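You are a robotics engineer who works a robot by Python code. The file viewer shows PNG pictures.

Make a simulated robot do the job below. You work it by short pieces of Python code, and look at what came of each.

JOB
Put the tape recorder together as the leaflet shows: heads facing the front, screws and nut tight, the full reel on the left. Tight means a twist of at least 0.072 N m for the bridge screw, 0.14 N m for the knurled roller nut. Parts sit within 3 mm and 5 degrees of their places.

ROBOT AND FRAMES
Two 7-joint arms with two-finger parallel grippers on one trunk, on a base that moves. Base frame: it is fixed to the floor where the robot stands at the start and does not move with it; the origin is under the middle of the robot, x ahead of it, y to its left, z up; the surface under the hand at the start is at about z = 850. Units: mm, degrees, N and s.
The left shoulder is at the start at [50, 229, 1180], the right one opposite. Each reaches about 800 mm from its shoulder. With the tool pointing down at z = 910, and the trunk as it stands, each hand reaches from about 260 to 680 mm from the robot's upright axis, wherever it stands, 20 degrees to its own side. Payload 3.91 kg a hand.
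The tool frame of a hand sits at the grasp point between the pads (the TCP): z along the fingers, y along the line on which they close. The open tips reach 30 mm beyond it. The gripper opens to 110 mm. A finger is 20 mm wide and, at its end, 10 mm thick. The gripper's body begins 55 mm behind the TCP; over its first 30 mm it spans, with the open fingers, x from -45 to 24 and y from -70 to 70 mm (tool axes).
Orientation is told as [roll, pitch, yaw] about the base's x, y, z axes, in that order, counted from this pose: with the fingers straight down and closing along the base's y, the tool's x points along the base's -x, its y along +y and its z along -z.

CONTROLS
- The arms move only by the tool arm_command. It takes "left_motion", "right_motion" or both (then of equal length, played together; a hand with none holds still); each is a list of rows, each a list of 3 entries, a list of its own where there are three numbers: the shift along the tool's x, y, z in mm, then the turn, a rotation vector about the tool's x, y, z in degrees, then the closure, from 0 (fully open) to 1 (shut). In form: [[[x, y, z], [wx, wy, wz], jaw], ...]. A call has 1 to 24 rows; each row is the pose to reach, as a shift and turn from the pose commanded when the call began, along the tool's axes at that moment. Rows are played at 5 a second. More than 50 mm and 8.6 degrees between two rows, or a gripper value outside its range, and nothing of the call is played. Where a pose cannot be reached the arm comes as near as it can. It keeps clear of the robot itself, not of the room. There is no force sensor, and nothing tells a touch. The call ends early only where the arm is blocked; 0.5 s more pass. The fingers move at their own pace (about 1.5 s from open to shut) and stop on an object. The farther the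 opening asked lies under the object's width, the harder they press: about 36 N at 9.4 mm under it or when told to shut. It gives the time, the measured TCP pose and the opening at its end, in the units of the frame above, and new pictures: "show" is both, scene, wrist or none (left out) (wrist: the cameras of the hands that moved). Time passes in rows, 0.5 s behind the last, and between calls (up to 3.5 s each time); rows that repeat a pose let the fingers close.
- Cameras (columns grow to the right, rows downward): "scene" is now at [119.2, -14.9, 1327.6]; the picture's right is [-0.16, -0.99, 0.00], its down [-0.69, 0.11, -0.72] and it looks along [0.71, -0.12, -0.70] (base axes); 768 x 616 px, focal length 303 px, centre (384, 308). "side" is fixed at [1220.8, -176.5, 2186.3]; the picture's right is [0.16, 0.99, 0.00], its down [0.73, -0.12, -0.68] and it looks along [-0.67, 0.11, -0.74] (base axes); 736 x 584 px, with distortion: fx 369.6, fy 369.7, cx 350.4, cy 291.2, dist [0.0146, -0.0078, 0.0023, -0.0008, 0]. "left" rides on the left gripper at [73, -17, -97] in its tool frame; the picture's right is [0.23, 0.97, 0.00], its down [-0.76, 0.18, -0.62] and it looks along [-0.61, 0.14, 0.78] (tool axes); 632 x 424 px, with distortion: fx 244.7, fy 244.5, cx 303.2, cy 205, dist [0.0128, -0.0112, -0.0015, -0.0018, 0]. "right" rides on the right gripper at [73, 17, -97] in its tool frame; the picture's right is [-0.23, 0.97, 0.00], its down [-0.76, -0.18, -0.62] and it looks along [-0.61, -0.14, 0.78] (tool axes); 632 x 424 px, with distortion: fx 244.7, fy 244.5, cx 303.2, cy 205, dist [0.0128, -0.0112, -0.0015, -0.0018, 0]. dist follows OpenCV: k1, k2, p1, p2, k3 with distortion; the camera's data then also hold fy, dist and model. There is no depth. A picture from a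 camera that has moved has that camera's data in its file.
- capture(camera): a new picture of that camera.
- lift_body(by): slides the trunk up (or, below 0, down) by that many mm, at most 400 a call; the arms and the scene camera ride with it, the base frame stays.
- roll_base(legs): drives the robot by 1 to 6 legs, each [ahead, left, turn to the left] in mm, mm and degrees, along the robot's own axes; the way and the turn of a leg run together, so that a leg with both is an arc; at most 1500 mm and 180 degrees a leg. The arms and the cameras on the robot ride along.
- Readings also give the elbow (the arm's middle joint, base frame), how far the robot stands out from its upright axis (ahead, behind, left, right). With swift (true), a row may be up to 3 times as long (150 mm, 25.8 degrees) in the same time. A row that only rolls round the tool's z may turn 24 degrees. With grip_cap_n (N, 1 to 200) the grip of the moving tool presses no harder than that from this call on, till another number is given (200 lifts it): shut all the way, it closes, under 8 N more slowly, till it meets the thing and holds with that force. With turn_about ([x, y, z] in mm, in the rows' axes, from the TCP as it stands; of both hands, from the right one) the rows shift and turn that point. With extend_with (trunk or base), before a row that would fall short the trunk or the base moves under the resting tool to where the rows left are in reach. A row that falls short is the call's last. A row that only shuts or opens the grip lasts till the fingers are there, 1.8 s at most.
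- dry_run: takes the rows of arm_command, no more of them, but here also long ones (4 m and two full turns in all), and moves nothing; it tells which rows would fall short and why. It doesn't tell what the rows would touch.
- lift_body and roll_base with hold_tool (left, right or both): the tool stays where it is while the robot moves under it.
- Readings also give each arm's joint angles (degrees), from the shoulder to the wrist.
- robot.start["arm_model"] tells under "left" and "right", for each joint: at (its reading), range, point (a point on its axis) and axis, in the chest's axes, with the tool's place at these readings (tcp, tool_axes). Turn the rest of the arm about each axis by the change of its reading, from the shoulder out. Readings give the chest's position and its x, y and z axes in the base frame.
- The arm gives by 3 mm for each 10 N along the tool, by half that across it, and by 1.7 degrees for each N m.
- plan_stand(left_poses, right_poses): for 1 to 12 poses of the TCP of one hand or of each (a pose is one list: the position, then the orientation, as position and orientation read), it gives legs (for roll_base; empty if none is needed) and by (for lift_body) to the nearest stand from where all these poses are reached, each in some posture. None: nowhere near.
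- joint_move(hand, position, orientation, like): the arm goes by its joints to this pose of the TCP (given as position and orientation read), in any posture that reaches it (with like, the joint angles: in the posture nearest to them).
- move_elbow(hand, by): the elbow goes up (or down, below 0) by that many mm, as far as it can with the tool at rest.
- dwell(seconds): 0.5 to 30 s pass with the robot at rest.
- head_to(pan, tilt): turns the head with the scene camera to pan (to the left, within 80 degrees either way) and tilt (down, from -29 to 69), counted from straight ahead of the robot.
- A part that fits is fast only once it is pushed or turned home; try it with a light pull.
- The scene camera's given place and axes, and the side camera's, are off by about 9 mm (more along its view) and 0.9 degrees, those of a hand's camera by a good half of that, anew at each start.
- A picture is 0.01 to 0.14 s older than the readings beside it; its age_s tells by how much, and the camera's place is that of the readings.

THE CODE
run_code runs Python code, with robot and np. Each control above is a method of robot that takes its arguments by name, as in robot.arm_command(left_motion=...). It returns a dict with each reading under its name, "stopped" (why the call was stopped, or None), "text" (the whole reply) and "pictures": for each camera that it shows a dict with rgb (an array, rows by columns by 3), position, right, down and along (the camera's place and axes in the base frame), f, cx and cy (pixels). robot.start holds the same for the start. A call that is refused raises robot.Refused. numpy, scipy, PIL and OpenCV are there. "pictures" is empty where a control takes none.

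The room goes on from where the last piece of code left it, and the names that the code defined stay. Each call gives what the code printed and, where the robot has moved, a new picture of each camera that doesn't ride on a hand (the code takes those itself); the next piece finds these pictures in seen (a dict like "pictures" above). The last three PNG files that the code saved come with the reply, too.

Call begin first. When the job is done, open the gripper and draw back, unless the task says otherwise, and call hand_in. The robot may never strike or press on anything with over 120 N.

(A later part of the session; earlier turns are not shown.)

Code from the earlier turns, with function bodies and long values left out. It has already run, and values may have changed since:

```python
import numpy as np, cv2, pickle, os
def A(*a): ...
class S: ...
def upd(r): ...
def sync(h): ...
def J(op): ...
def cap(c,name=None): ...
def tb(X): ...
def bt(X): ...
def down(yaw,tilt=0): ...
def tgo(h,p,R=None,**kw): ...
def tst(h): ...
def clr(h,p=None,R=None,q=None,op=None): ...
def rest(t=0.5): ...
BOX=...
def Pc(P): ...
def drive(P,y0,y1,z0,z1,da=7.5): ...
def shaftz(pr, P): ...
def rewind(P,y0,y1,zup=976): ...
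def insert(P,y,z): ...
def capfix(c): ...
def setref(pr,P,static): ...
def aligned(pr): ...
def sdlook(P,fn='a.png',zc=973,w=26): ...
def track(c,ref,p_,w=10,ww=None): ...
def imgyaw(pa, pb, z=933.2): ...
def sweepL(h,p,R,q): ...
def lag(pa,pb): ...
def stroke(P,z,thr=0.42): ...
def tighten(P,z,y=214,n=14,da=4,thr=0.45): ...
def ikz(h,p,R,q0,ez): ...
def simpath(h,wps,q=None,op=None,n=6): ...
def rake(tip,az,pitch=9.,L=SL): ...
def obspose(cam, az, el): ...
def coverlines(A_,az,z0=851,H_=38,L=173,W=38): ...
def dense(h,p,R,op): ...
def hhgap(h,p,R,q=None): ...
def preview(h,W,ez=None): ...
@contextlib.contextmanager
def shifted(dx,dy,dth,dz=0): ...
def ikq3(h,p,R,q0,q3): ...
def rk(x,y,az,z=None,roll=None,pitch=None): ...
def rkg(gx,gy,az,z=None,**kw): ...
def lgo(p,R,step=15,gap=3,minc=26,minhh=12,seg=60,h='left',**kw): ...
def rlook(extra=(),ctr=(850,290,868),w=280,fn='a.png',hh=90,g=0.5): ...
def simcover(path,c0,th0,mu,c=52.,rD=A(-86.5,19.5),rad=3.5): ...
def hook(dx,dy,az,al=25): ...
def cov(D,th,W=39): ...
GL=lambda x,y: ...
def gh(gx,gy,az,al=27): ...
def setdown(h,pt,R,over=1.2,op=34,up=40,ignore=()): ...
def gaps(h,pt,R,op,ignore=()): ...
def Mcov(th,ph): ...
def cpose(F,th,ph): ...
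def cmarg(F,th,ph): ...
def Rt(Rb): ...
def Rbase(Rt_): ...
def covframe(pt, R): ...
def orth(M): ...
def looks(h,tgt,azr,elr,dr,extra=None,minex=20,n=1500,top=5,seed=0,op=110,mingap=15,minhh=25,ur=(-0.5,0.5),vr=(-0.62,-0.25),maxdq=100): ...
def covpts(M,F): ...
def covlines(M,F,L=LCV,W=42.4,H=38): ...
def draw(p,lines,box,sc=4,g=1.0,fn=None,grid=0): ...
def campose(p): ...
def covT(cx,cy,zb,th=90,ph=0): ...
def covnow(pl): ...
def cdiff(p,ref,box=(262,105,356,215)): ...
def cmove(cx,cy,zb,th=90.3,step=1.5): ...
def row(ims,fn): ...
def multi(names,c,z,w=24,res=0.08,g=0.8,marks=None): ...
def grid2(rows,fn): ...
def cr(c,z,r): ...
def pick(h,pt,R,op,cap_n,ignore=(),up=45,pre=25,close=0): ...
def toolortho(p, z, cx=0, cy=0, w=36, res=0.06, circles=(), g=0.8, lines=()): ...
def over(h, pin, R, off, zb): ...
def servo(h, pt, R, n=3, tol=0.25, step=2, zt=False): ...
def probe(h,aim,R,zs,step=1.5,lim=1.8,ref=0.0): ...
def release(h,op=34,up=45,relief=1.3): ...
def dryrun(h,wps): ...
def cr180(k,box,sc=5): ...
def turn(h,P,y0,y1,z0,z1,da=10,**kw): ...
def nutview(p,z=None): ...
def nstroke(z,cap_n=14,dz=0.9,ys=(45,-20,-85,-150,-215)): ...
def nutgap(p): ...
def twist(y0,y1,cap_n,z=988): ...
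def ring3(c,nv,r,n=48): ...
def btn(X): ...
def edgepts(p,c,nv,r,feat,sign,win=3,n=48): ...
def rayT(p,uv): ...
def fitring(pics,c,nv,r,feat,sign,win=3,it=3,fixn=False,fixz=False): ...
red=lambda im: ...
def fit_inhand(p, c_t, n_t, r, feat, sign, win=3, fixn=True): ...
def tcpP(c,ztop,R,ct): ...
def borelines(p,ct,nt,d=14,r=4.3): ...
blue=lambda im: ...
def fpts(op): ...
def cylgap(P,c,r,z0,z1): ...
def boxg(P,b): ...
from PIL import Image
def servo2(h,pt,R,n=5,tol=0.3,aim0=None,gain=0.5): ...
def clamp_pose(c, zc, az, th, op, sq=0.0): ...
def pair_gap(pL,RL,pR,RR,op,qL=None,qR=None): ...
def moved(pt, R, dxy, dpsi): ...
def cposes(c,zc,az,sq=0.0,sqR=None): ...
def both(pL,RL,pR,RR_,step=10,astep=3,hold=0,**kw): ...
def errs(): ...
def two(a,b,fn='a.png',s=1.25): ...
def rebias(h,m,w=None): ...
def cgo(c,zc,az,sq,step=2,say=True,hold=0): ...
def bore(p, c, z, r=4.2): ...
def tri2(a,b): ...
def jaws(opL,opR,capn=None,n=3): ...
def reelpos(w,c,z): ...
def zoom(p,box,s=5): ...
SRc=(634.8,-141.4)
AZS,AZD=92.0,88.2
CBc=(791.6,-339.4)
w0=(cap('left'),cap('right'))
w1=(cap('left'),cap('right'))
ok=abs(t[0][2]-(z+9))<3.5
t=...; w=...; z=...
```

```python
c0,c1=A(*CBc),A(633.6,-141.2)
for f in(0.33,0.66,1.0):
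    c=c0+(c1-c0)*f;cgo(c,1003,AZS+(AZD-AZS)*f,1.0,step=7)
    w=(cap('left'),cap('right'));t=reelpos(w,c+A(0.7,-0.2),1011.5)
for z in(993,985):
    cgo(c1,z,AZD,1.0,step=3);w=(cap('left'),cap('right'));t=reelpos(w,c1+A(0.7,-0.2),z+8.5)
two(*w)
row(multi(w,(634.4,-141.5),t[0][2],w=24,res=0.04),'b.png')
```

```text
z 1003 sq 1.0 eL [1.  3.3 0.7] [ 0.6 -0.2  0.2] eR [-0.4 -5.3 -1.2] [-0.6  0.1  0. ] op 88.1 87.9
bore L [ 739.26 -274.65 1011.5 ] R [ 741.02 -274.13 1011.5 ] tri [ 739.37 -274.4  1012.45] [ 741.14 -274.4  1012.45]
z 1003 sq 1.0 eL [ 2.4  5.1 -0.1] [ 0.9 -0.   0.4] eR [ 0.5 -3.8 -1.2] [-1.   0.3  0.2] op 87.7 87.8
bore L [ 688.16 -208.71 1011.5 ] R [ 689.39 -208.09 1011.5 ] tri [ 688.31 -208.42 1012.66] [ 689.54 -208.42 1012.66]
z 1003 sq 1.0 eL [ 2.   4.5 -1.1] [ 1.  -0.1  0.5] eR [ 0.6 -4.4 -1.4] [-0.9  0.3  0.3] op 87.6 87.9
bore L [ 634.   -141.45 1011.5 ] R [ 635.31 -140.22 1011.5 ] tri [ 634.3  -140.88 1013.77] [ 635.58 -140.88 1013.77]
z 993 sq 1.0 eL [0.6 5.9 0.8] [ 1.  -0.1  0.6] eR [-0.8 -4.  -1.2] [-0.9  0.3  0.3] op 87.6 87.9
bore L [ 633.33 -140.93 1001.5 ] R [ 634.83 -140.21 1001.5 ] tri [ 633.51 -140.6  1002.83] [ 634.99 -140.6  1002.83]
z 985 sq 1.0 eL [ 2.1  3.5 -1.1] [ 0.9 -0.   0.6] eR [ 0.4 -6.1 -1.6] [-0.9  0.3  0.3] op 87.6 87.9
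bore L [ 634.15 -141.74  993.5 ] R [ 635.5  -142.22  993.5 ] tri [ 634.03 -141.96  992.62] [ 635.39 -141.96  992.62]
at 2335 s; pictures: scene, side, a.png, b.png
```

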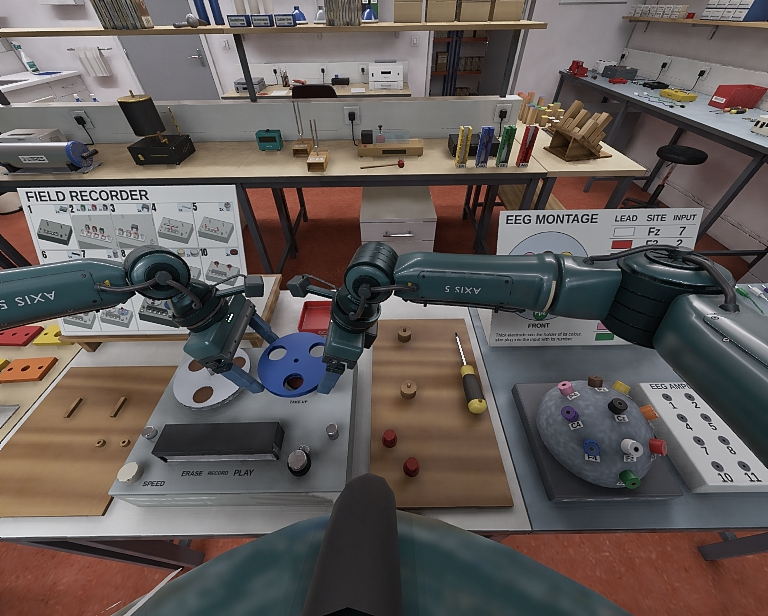

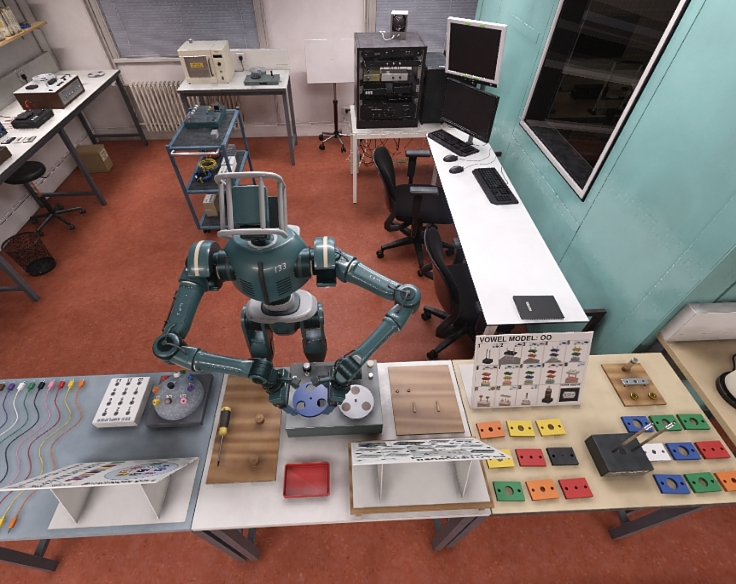

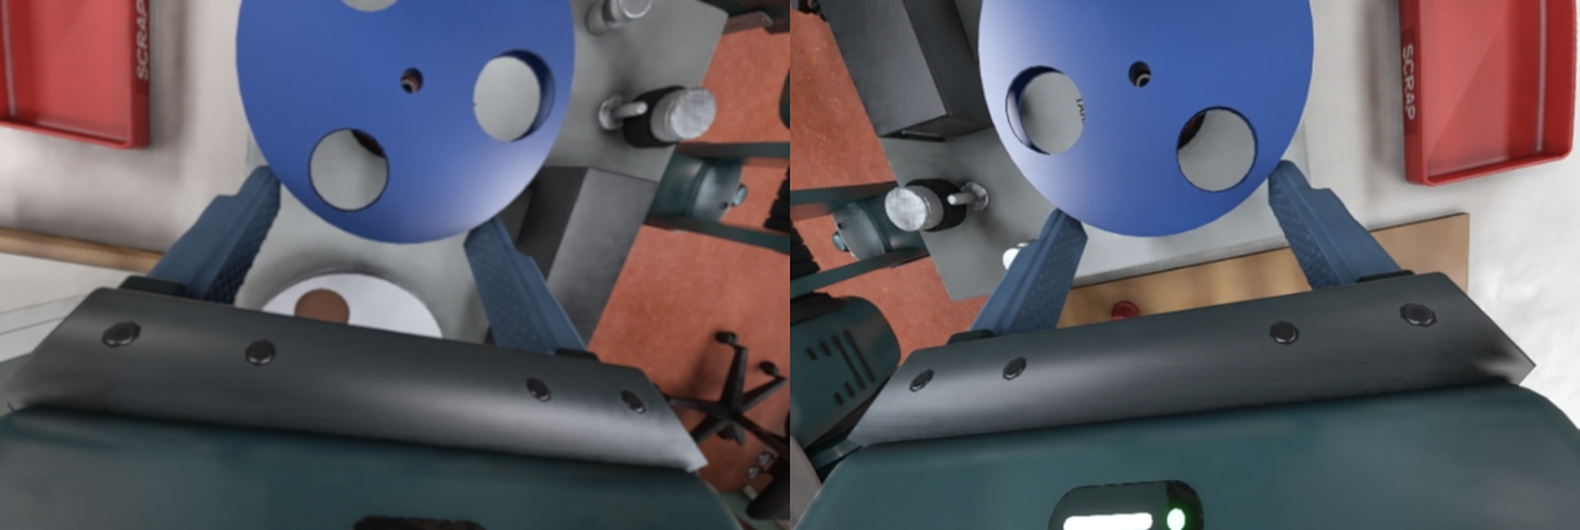

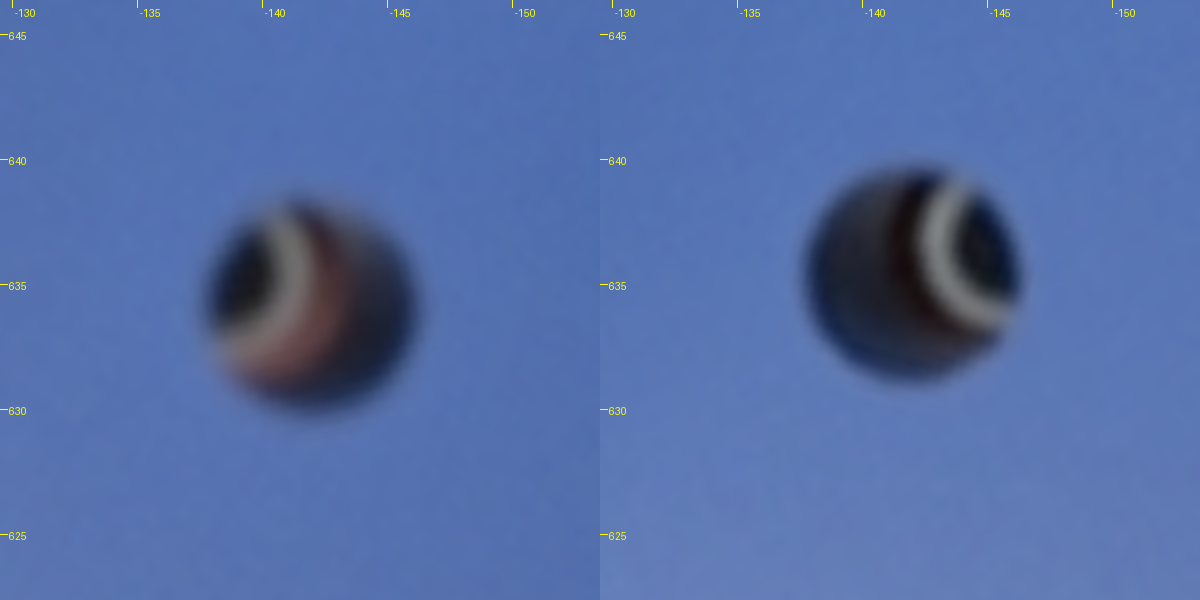

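```python
c1=A(633.4,-141.4)
for z in(982,980,978,975,971,966,961,956,952,950,948.5,947,945.5):
    e=cgo(c1,z,AZD,1.0,step=1.7)
    if (e[0][0][2]+e[1][0][2])/2>1.2: print('contact');break
w=(cap('left'),cap('right'));two(*w);zB=z
```

```text
z 982 sq 1.0 eL [ 1.5  6.1 -0.7] [ 1.  -0.1  0.7] eR [-0.3 -5.6 -1.2] [-0.8  0.2  0.3] op 87.6 87.9
z 980 sq 1.0 eL [2.3 5.7 1.1] [ 1.  -0.1  0.5] eR [-0.5 -3.8 -1.9] [-0.8  0.3  0.2] op 87.6 87.9
z 978 sq 1.0 eL [2.4 5.4 0.5] [ 1.  -0.1  0.6] eR [ 0.8 -5.4 -0.4] [-0.7  0.3  0.3] op 87.6 87.9
z 975 sq 1.0 eL [ 2.1  5.3 -0. ] [ 1.  -0.1  0.5] eR [-1.2 -4.7 -1.5] [-0.7  0.2  0. ] op 87.6 87.9
z 971 sq 1.0 eL [ 2.5  5.5 -0.1] [ 1.  -0.1  0.6] eR [ 0.5 -5.2 -1. ] [-0.7  0.3  0.4] op 87.6 87.8
z 966 sq 1.0 eL [ 1.3  5.2 -0.6] [ 1.  -0.1  0.6] eR [ 0.2 -4.6 -1.7] [-0.7  0.3  0.4] op 87.6 87.8
z 961 sq 1.0 eL [ 2.1  3.9 -0.4] [ 1.  -0.1  0.7] eR [ 0.6 -5.  -0.6] [-0.9  0.3  0.3] op 87.6 87.8
z 956 sq 1.0 eL [ 1.2  5.2 -0.2] [ 1.1 -0.1  0.7] eR [ 0.1 -5.4 -0. ] [-0.7  0.3  0.3] op 87.6 87.8
z 952 sq 1.0 eL [ 1.5  6.1 -0.7] [ 0.8 -0.1  0.6] eR [-0.4 -5.8 -2.7] [-0.7  0.3  0.3] op 87.6 87.8
z 950 sq 1.0 eL [ 2.6  5.8 -1. ] [ 0.8 -0.1  0.6] eR [ 1.3 -4.7 -0.7] [-0.7  0.3  0.3] op 87.6 87.8
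z 948.5 sq 1.0 eL [0.6 5.4 0.8] [ 0.8 -0.2  0.6] eR [-0.2 -3.6  0.5] [-0.7  0.1  0.2] op 87.6 87.8
z 947 sq 1.0 eL [0.7 5.5 2. ] [ 0.8 -0.4  0.6] eR [-0.2 -3.6  2. ] [-0.5  0.1  0.1] op 87.3 87.8
contact
at 2351 s; pictures: scene, side, a.png
```

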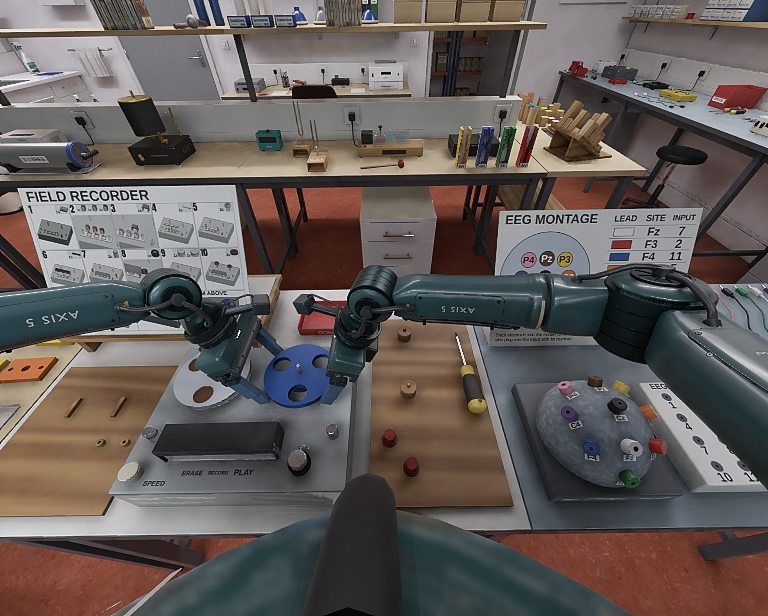

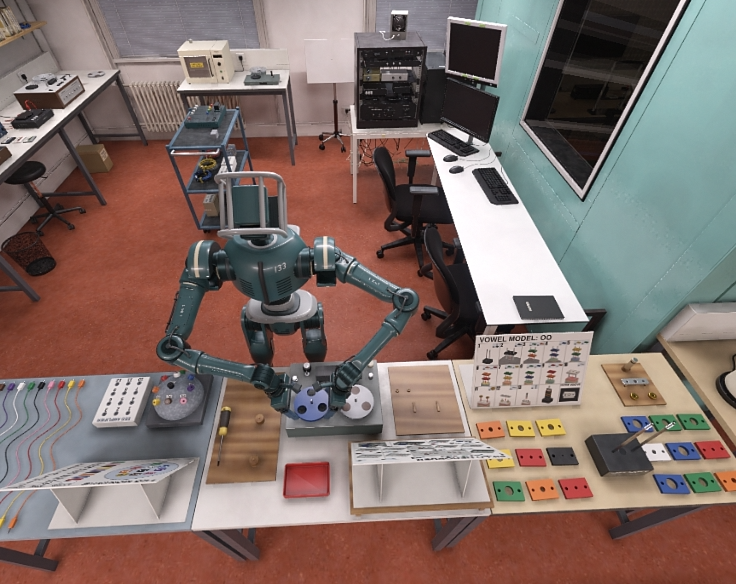

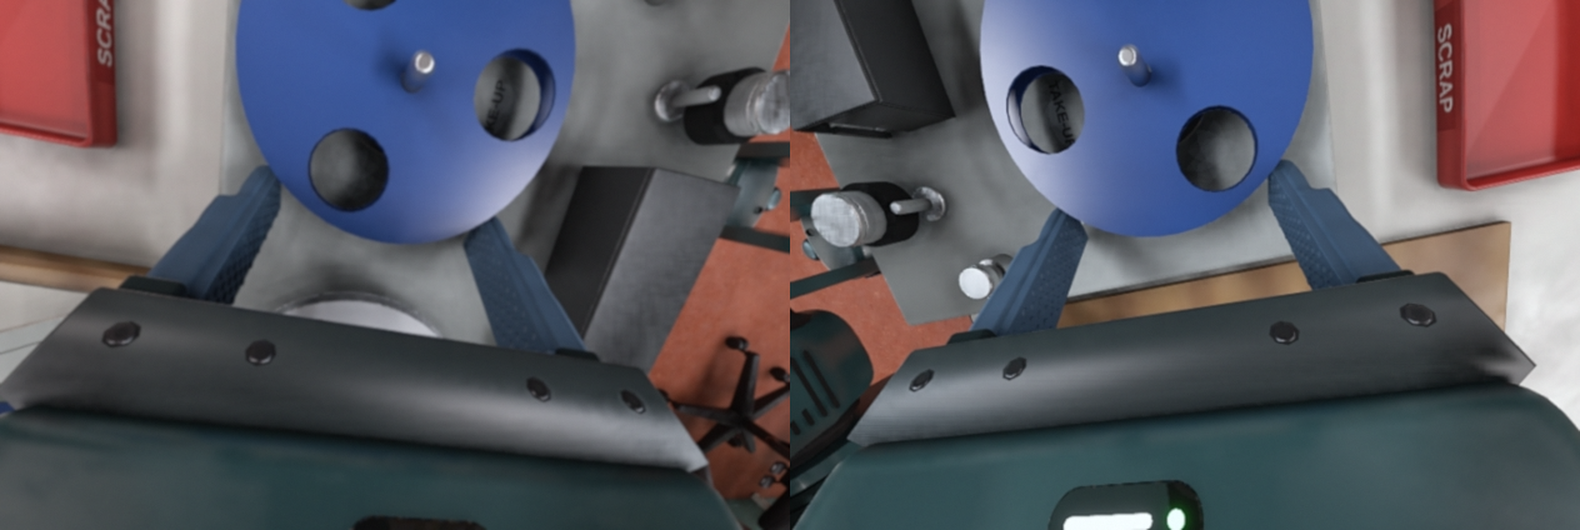

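```python
cgo(c1,949,AZD,0,step=1.2)
S.jaw['left']=S.jaw['right']=J(109)
cgo(c1,949.5,AZD,-4,step=1.0,hold=2)
cgo(c1,951,AZD,-11,step=3)
cgo(c1,1035,AZD,-20,step=10)
w=(cap('left'),cap('right'));two(*w)
row(multi(w,(634.4,-141.5),957.6,w=150,res=0.2),'b.png')
```

```text
z 949 sq 0 eL [1.1 4.4 0.2] [ 0.7 -0.2  0.7] eR [ 0.3 -2.7 -0. ] [-0.6  0.3  0.4] op 87.5 87.8
z 949.5 sq -4 eL [0.6 1.1 1.7] [ 0.2 -0.2  0.1] eR [-0.9 -0.3  0.6] [ 0.2 -0.1 -0.1] op 108.5 108.9
z 951 sq -11 eL [0.6 1.  0.5] [ 0.2 -0.2  0. ] eR [-0.8  0.6  0.2] [ 0.2 -0.1 -0.1] op 108.5 108.9
z 1035 sq -20 eL [-0.  -0.4 -0.5] [ 0.2 -0.2  0.1] eR [-0.7 -0.5 -0.3] [ 0.2 -0.1 -0.1] op 108.5 108.9
at 2359 s; pictures: scene, side, a.png, b.png
```

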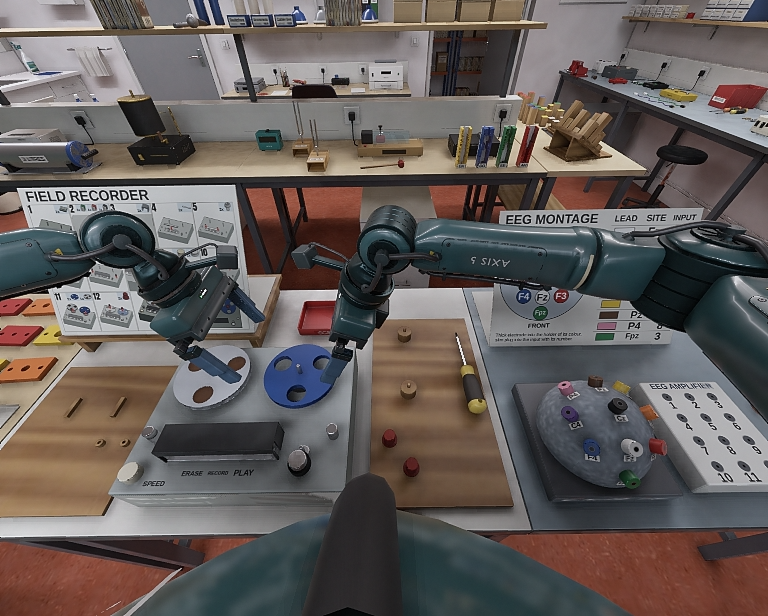

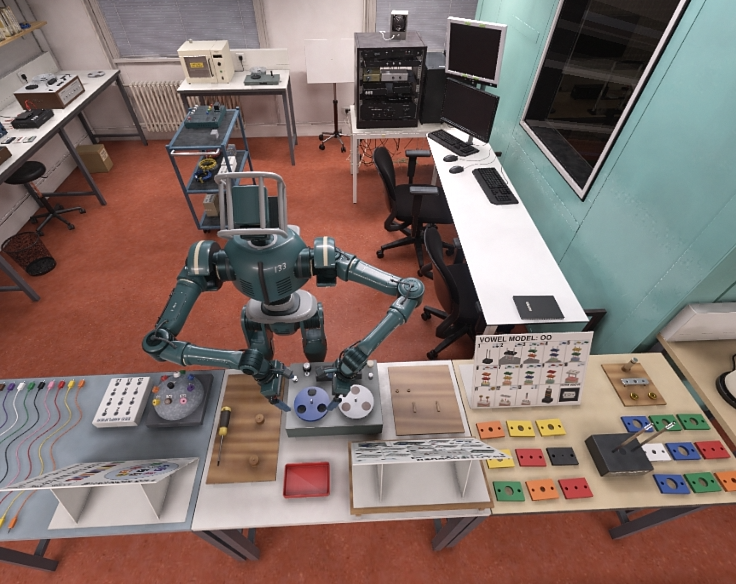

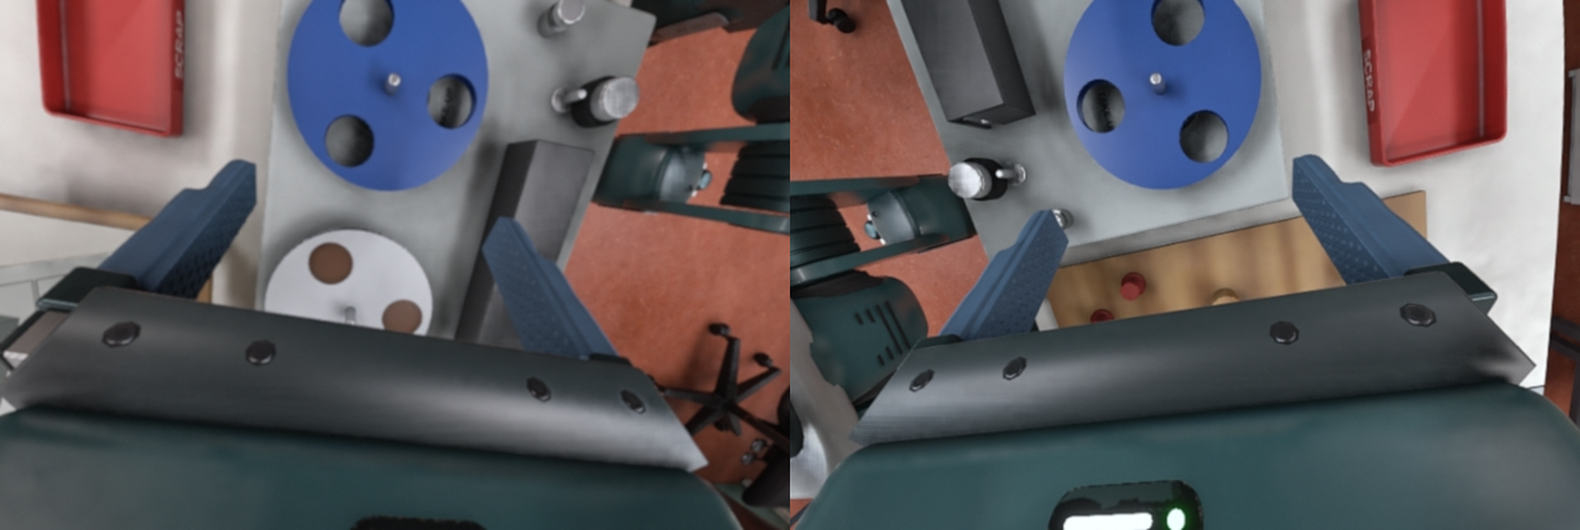

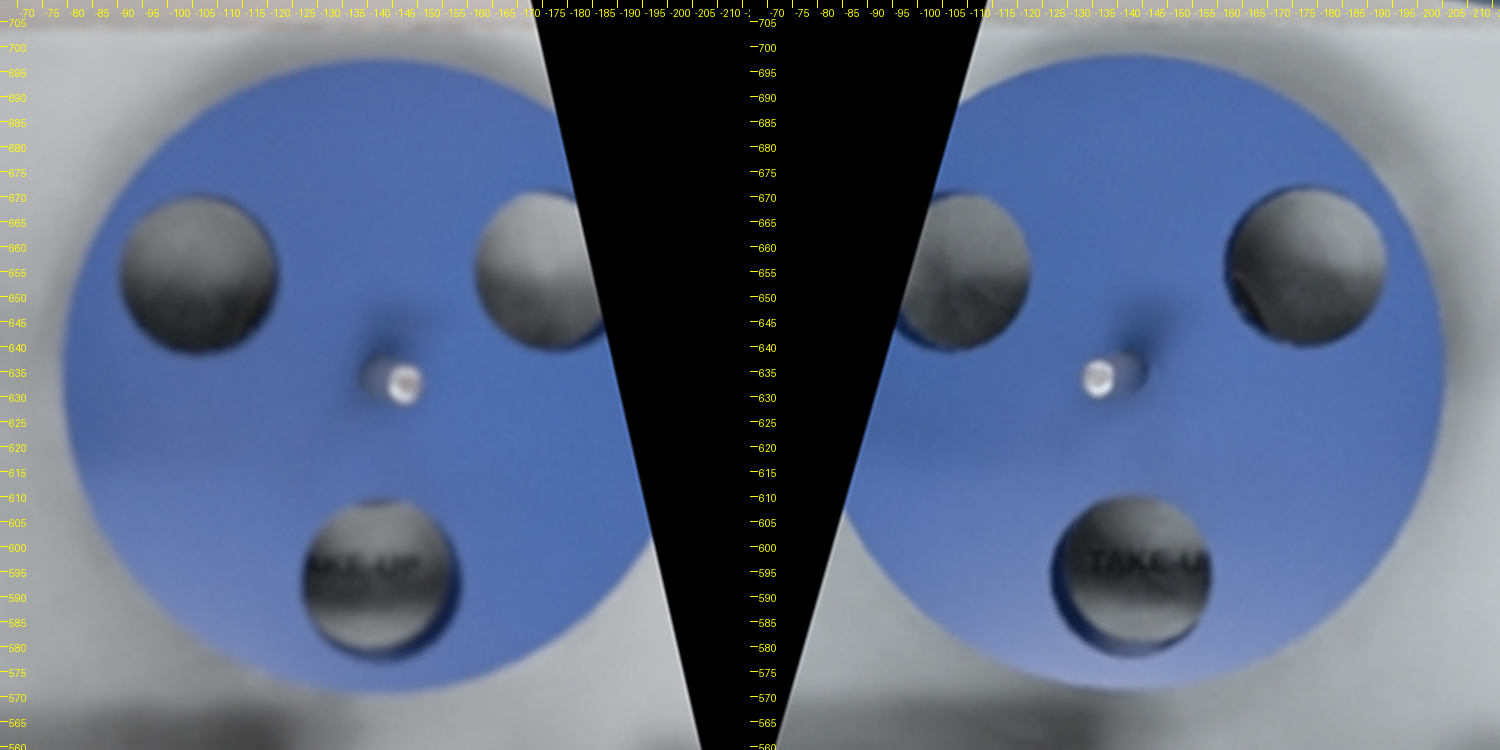

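```python
BOX.pop('breel');BOX['reelR']=(570,698,-205,-78,958);BOX['pegB']=(776,808,-355,-323,894);BOX['pegW']=(631,663,-355,-323,894)
lgo(bt(A(600,-480,1090)),down(-102),step=20,h='right',jaw=J(45))
lgo(bt(A(650,-28,1100)),down(28),step=20,h='left',jaw=J(50))
r=robot.roll_base(legs=[[-66,0,0],[0,210,0],[0,0,12.2]]);upd(r);print(r['stopped']);rest()
sync('left');sync('right');tst('left');tst('right')
print([l for l in S.last['text'].split('\n') if l.startswith(('robot x','chest','trunk'))])
```

```text
None
left table p [ 518.21  274.13 1100.6 ] aim [ 518.21  274.13 1100.6 ] yaw 40.2 rp [0.  0.2] op 51.8 q [  98   56  -99  106  -86   86 -102] elb [ 268.  441. 1307.]
right table p [ 566.79 -179.85 1089.8 ] aim [ 566.79 -179.85 1089.8 ] yaw -89.7 rp [0.  0.3] op 44.8 q [ 90  52 -91 118 -90  89 -12] elb [ 486. -470. 1286.]
['trunk travel left (down, up): [-505.0, -2.0]', 'robot x, y, heading: [128.9, -93.2, 5.2]', 'chest position: [128.7, -92.5, 1285.8]', 'chest axes: [[0.9959, 0.0903, 0.0], [-0.0903, 0.9959, 0.0], [0.0, 0.0, 1.0]]']
at 2375 s; pictures: scene, side
```

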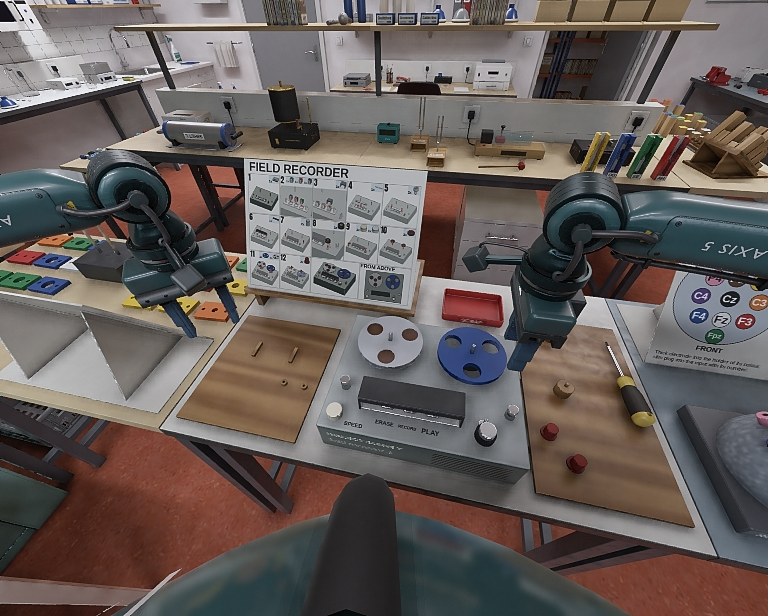

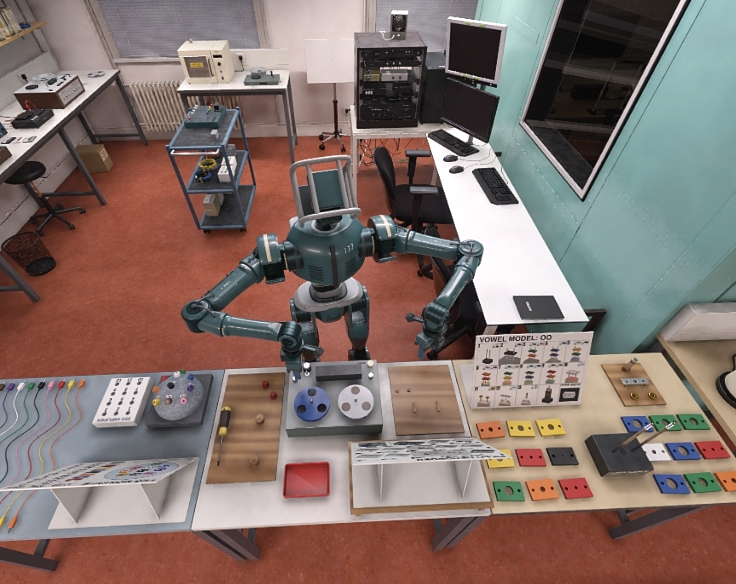

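```python
R=down(-90);TIPP={}
for nm,c in(('L',(634.8,14.8)),('R',(634.5,-141.5))):
    lgo(bt(A(c[0],c[1],1035)),R,step=20,h='right',jaw=J(45));TIPP[nm]=[]
    for z in(1008,998,1002):
        tgo('right',A(c[0],c[1],z),R,step=6,quiet=True,gap=None);rest();errs();TIPP[nm].append(cap('right'))
    tgo('right',A(c[0],c[1],1035),R,step=10,quiet=True,gap=None)
im1=multi(TIPP['L'],(634.8,14.8),979,w=16,res=0.04);im2=multi(TIPP['R'],(634.5,-141.5),979,w=16,res=0.04)
Image.fromarray(np.vstack([np.hstack([np.array(i) for i in im1]),np.hstack([np.array(i) for i in im2])])).save('b.png')
lgo(bt(A(560,-312,1035)),R,step=20,h='right')
PC=[]
for pt in((553,-312,960),(553,-345,940),(520,-345,940)):
    lgo(bt(A(*pt)),R,step=12,h='right');rest();PC.append(cap('right'))
Image.fromarray(PC[1]['rgb']).resize((1264,848),Image.LANCZOS).save('a.png')
row(multi(PC,(530,-328),885,w=100,res=0.2),'c.png')
```

```text
eL [-0.2 -1.3  0. ] [0. 0. 0.] eR [-0.9 -0.8 -1.4] [0.3 0.  0.2] op 50.0 44.8
eL [-0.2 -1.4  0. ] [0. 0. 0.] eR [-1.7 -1.   0.3] [0.3 0.  0.2] op 50.0 44.8
eL [-0.2 -1.4  0. ] [0. 0. 0.] eR [-2.1 -1.1 -1.5] [0.3 0.  0.2] op 50.0 44.8
eL [-0.2 -1.4  0. ] [0. 0. 0.] eR [-2.8 -1.1 -0.7] [0.3 0.  0.2] op 50.0 44.8
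eL [-0.2 -1.3  0. ] [0. 0. 0.] eR [-1.6 -1.2  0. ] [0.3 0.  0.2] op 50.0 44.8
eL [-0.2 -1.4  0. ] [0. 0. 0.] eR [-2.5 -2.1 -0.5] [0.3 0.  0.2] op 50.0 44.8
at 2404 s; pictures: scene, side, b.png, a.png, c.png
```

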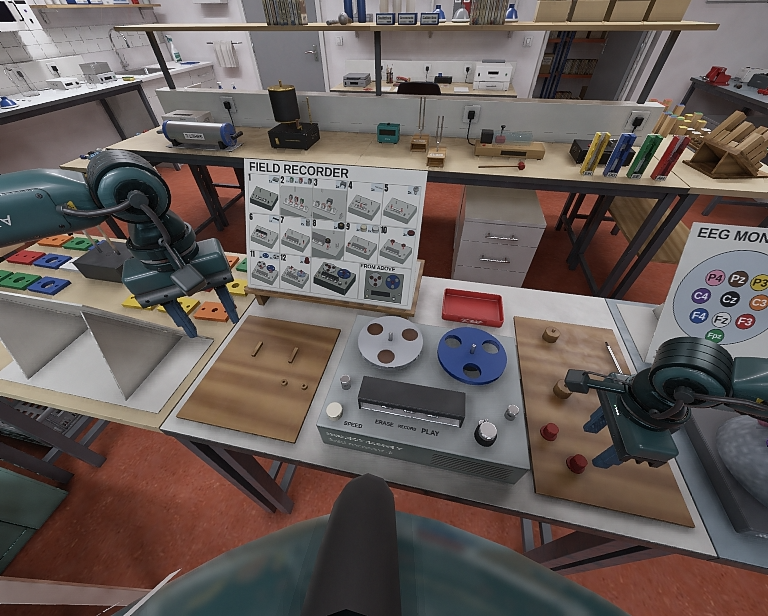

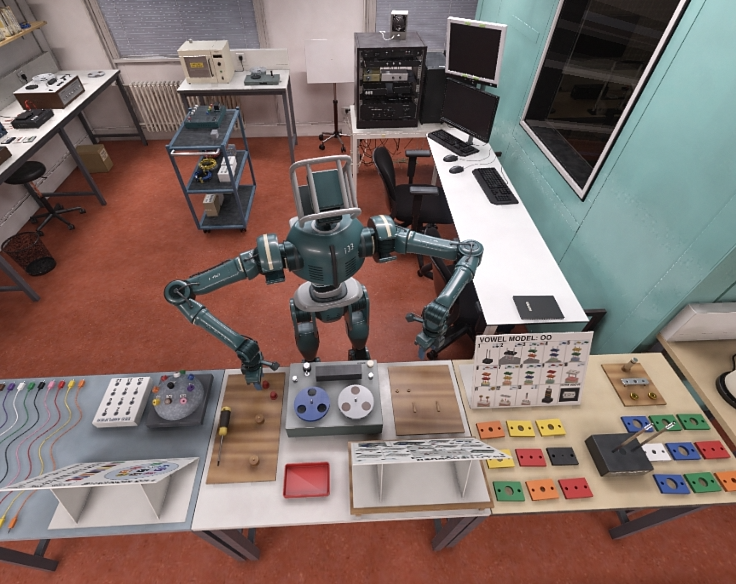

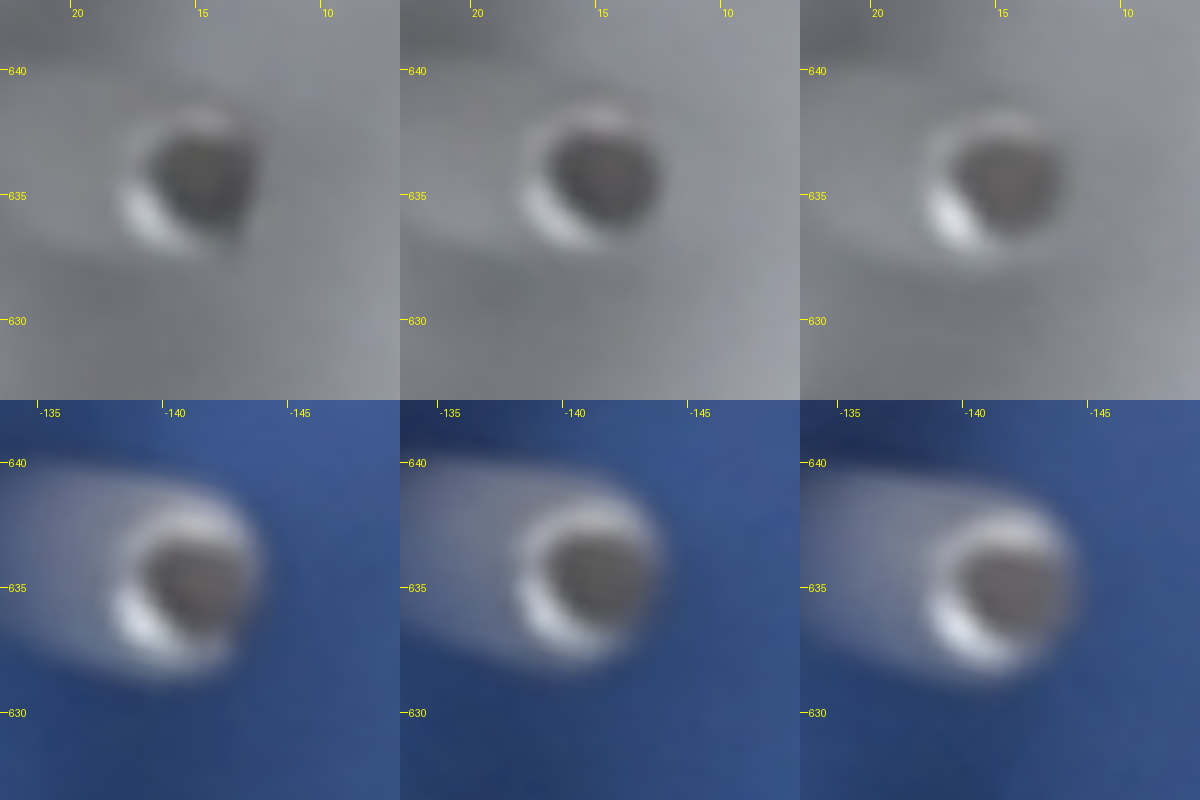

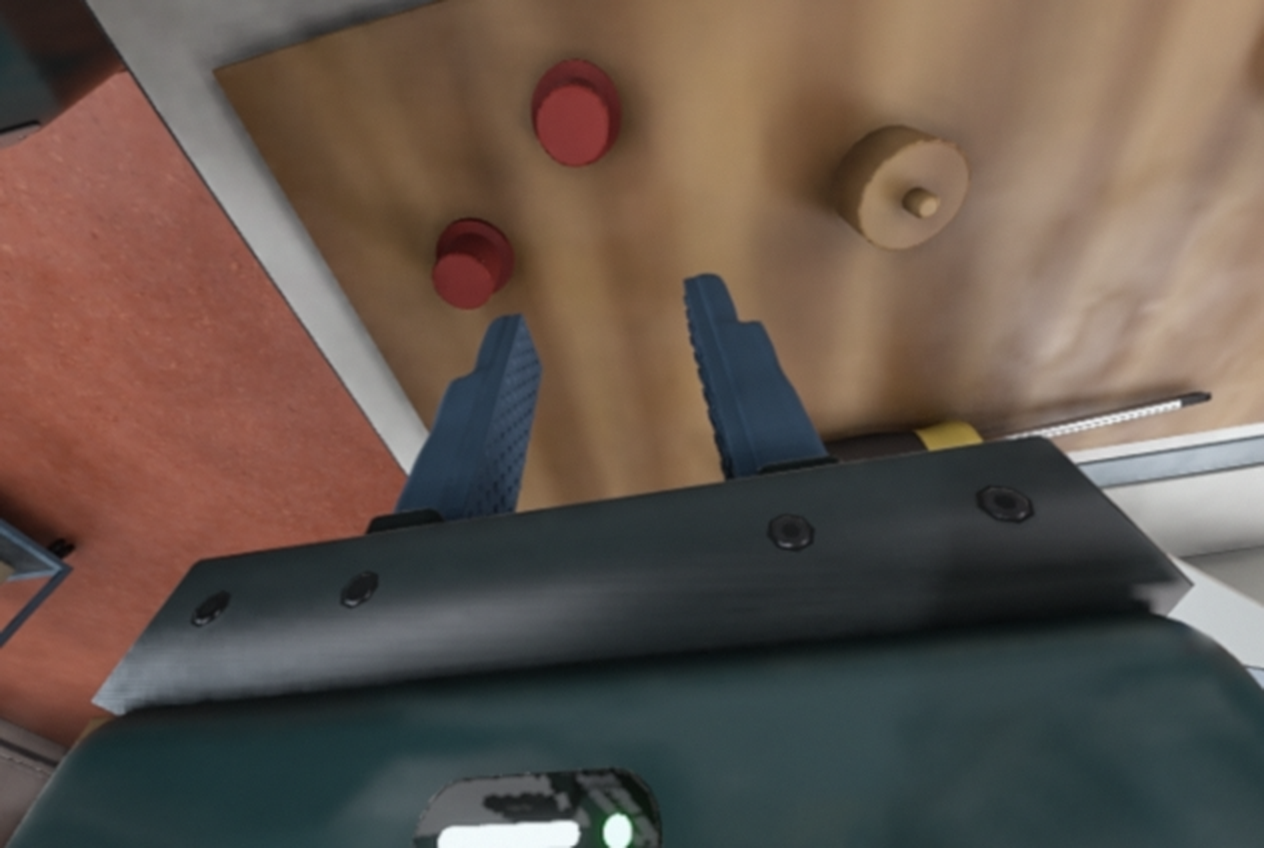

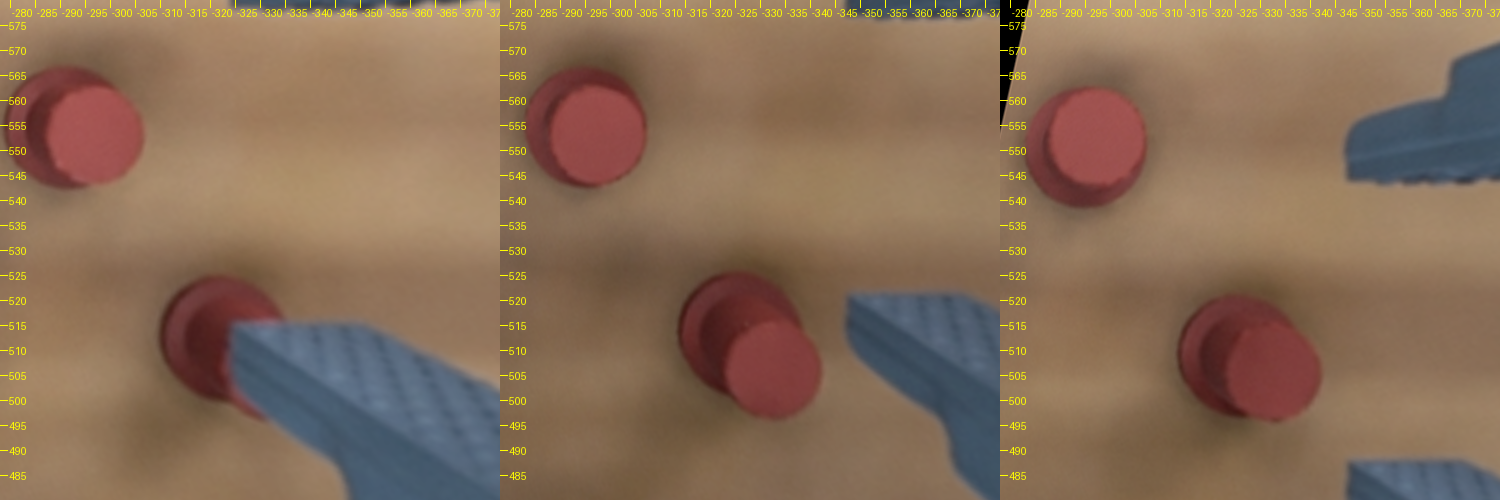

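```python
rebias('right',(-1.9,-1.2,-0.6))
BOX['cap1']=(539,567,-312,-283,886);BOX['cap2']=(492,520,-347,-319,886)
TL_,TR_=A(635.5,14.7),A(635.1,-141.45)
print(gaps('right',A(553.1,-297.5,898),R,36,ignore=('cap1',)))
tgo('right',A(520,-345,965),R,step=10,quiet=True)
k0,k1,k2=pick('right',(553.1,-297.5,898.5),R,36,18,ignore=('cap1',),up=60)
im=[toolortho(k1,13.5,w=36,circles=[(0,0,9.8)]),toolortho(k2,13.5,w=36,circles=[(0,0,9.8)])];row(im,'b.png')
Image.fromarray(k2['rgb']).resize((1264,848),Image.LANCZOS).save('a.png')
```

```text
{'table': 17.0, 'boardR': 10.0, 'cap2': 11.7, 'reelR': 22.3}
 fine err [1.9  0.91 0.43] [-0.1  -0.12  0.18] 
 fine err [-0.37 -0.15 -0.14] [-0.09 -0.09 -0.35] 
at [ 553.1 -296.8  899.1]
op 19.2 [ 553.2 -296.7  899.3]
op 19.2
at 2416 s; pictures: scene, side, b.png, a.png
```

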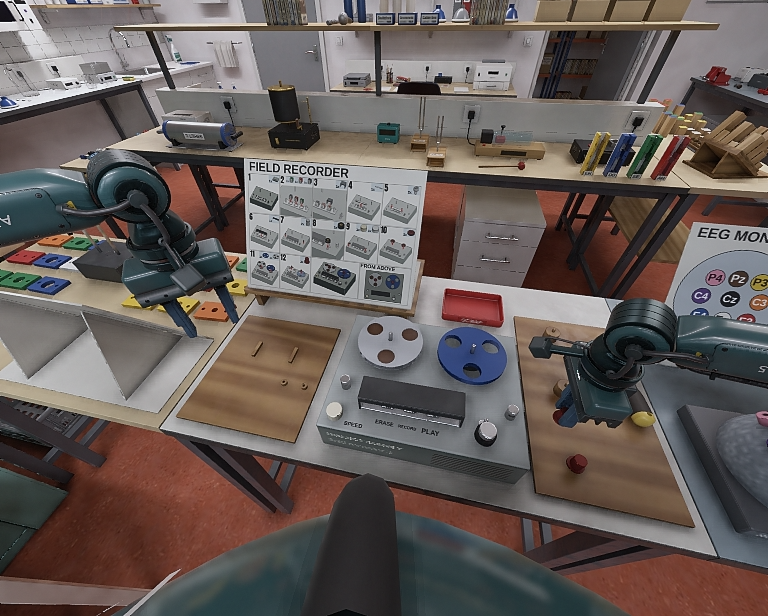

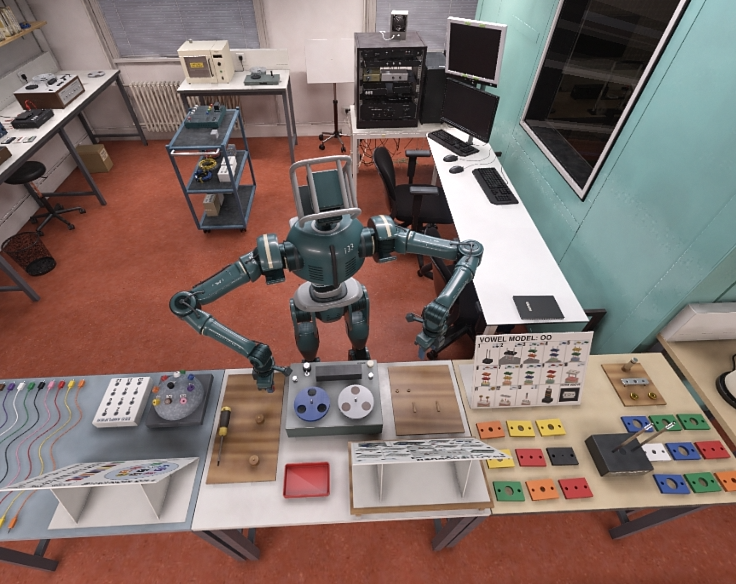

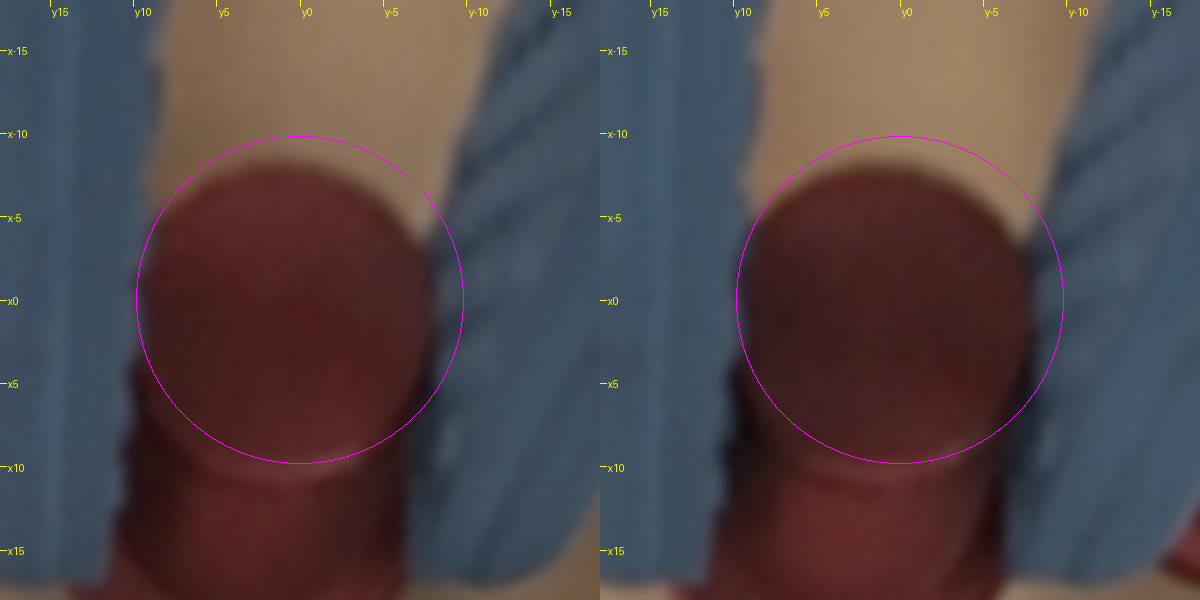

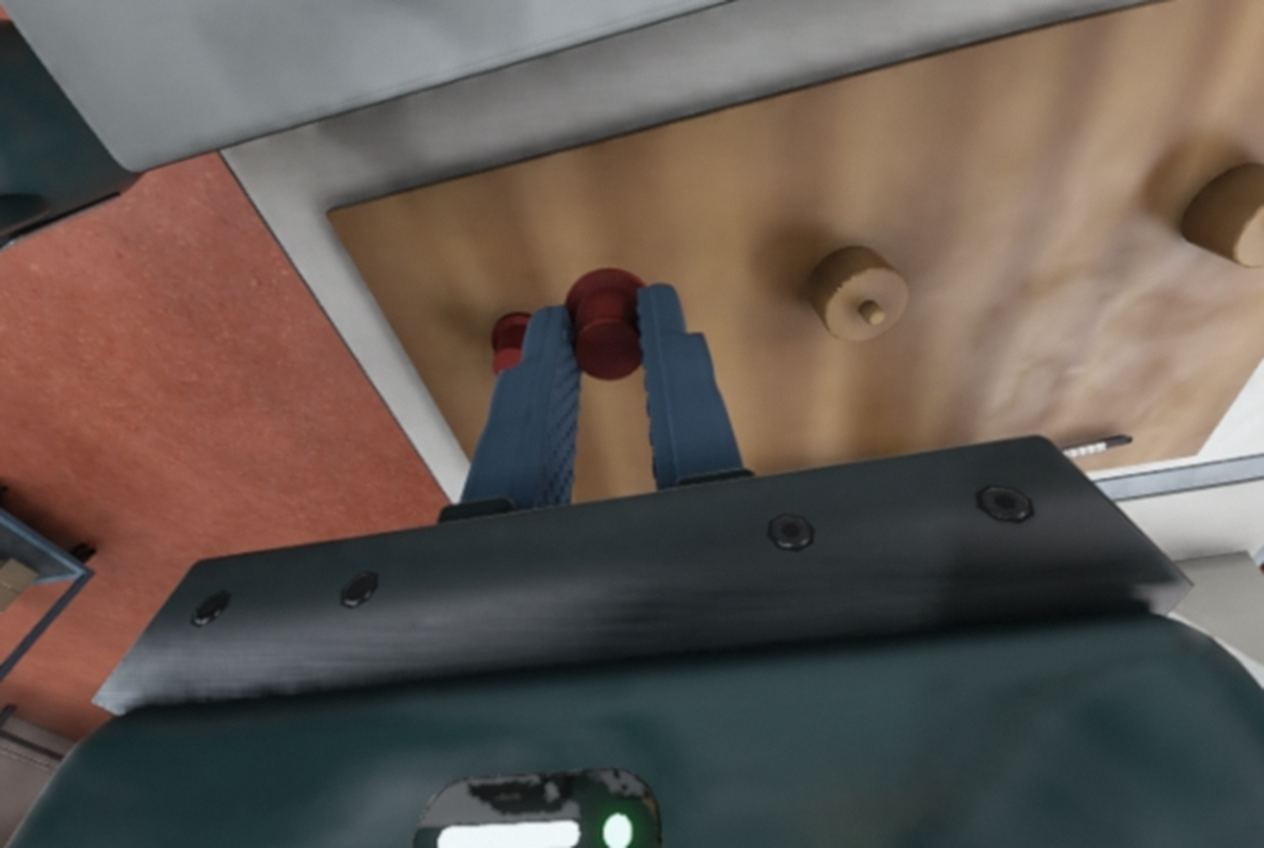

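```python
redf=lambda im:(im[...,0]-im[...,1])/(im.sum(2)+30)*400
lum=lambda im:im[...,0]
fitring([PC[0],PC[1],PC[2]],A(553.1,-297.5,884),A(0,0,1),9.8,lum,-1,win=1.5,fixn=True)
fitring([PC[1],PC[2]],A(506,-332.8,884),A(0,0,1),9.8,redf,-1,win=1.5,fixn=True)
ims=[]
for z in(885,883,881):
    ims.append(np.hstack([np.array(i) for i in multi([PC[0],PC[1],k0],(553.1,-297.7),z,w=32,res=0.1)]))
Image.fromarray(np.vstack(ims)).save('b.png')
row([toolortho(k2,z,w=40,res=0.08,circles=[(0,0.8,14)]) for z in(36,38,40)],'c.png')
print(np.round(tb(k0['tp']),2),np.round(tb(k1['tp']),2),np.round(Rt(k1['tR']),4))
```

```text
c [ 552.91 -297.62  882.01] n [-0. -0.  1.] tilt 0.0 r 9.61 rms 0.21
c [ 505.26 -332.99  882.09] n [0. 0. 1.] tilt 0.1 r 10.35 rms 0.37
[ 553.12 -296.79  899.08] [ 553.21 -296.68  899.32] [[ 0.01  1.    0.  ]
 [ 1.   -0.01 -0.  ]
 [-0.    0.   -1.  ]]
at 2416 s; pictures: b.png, c.png
```

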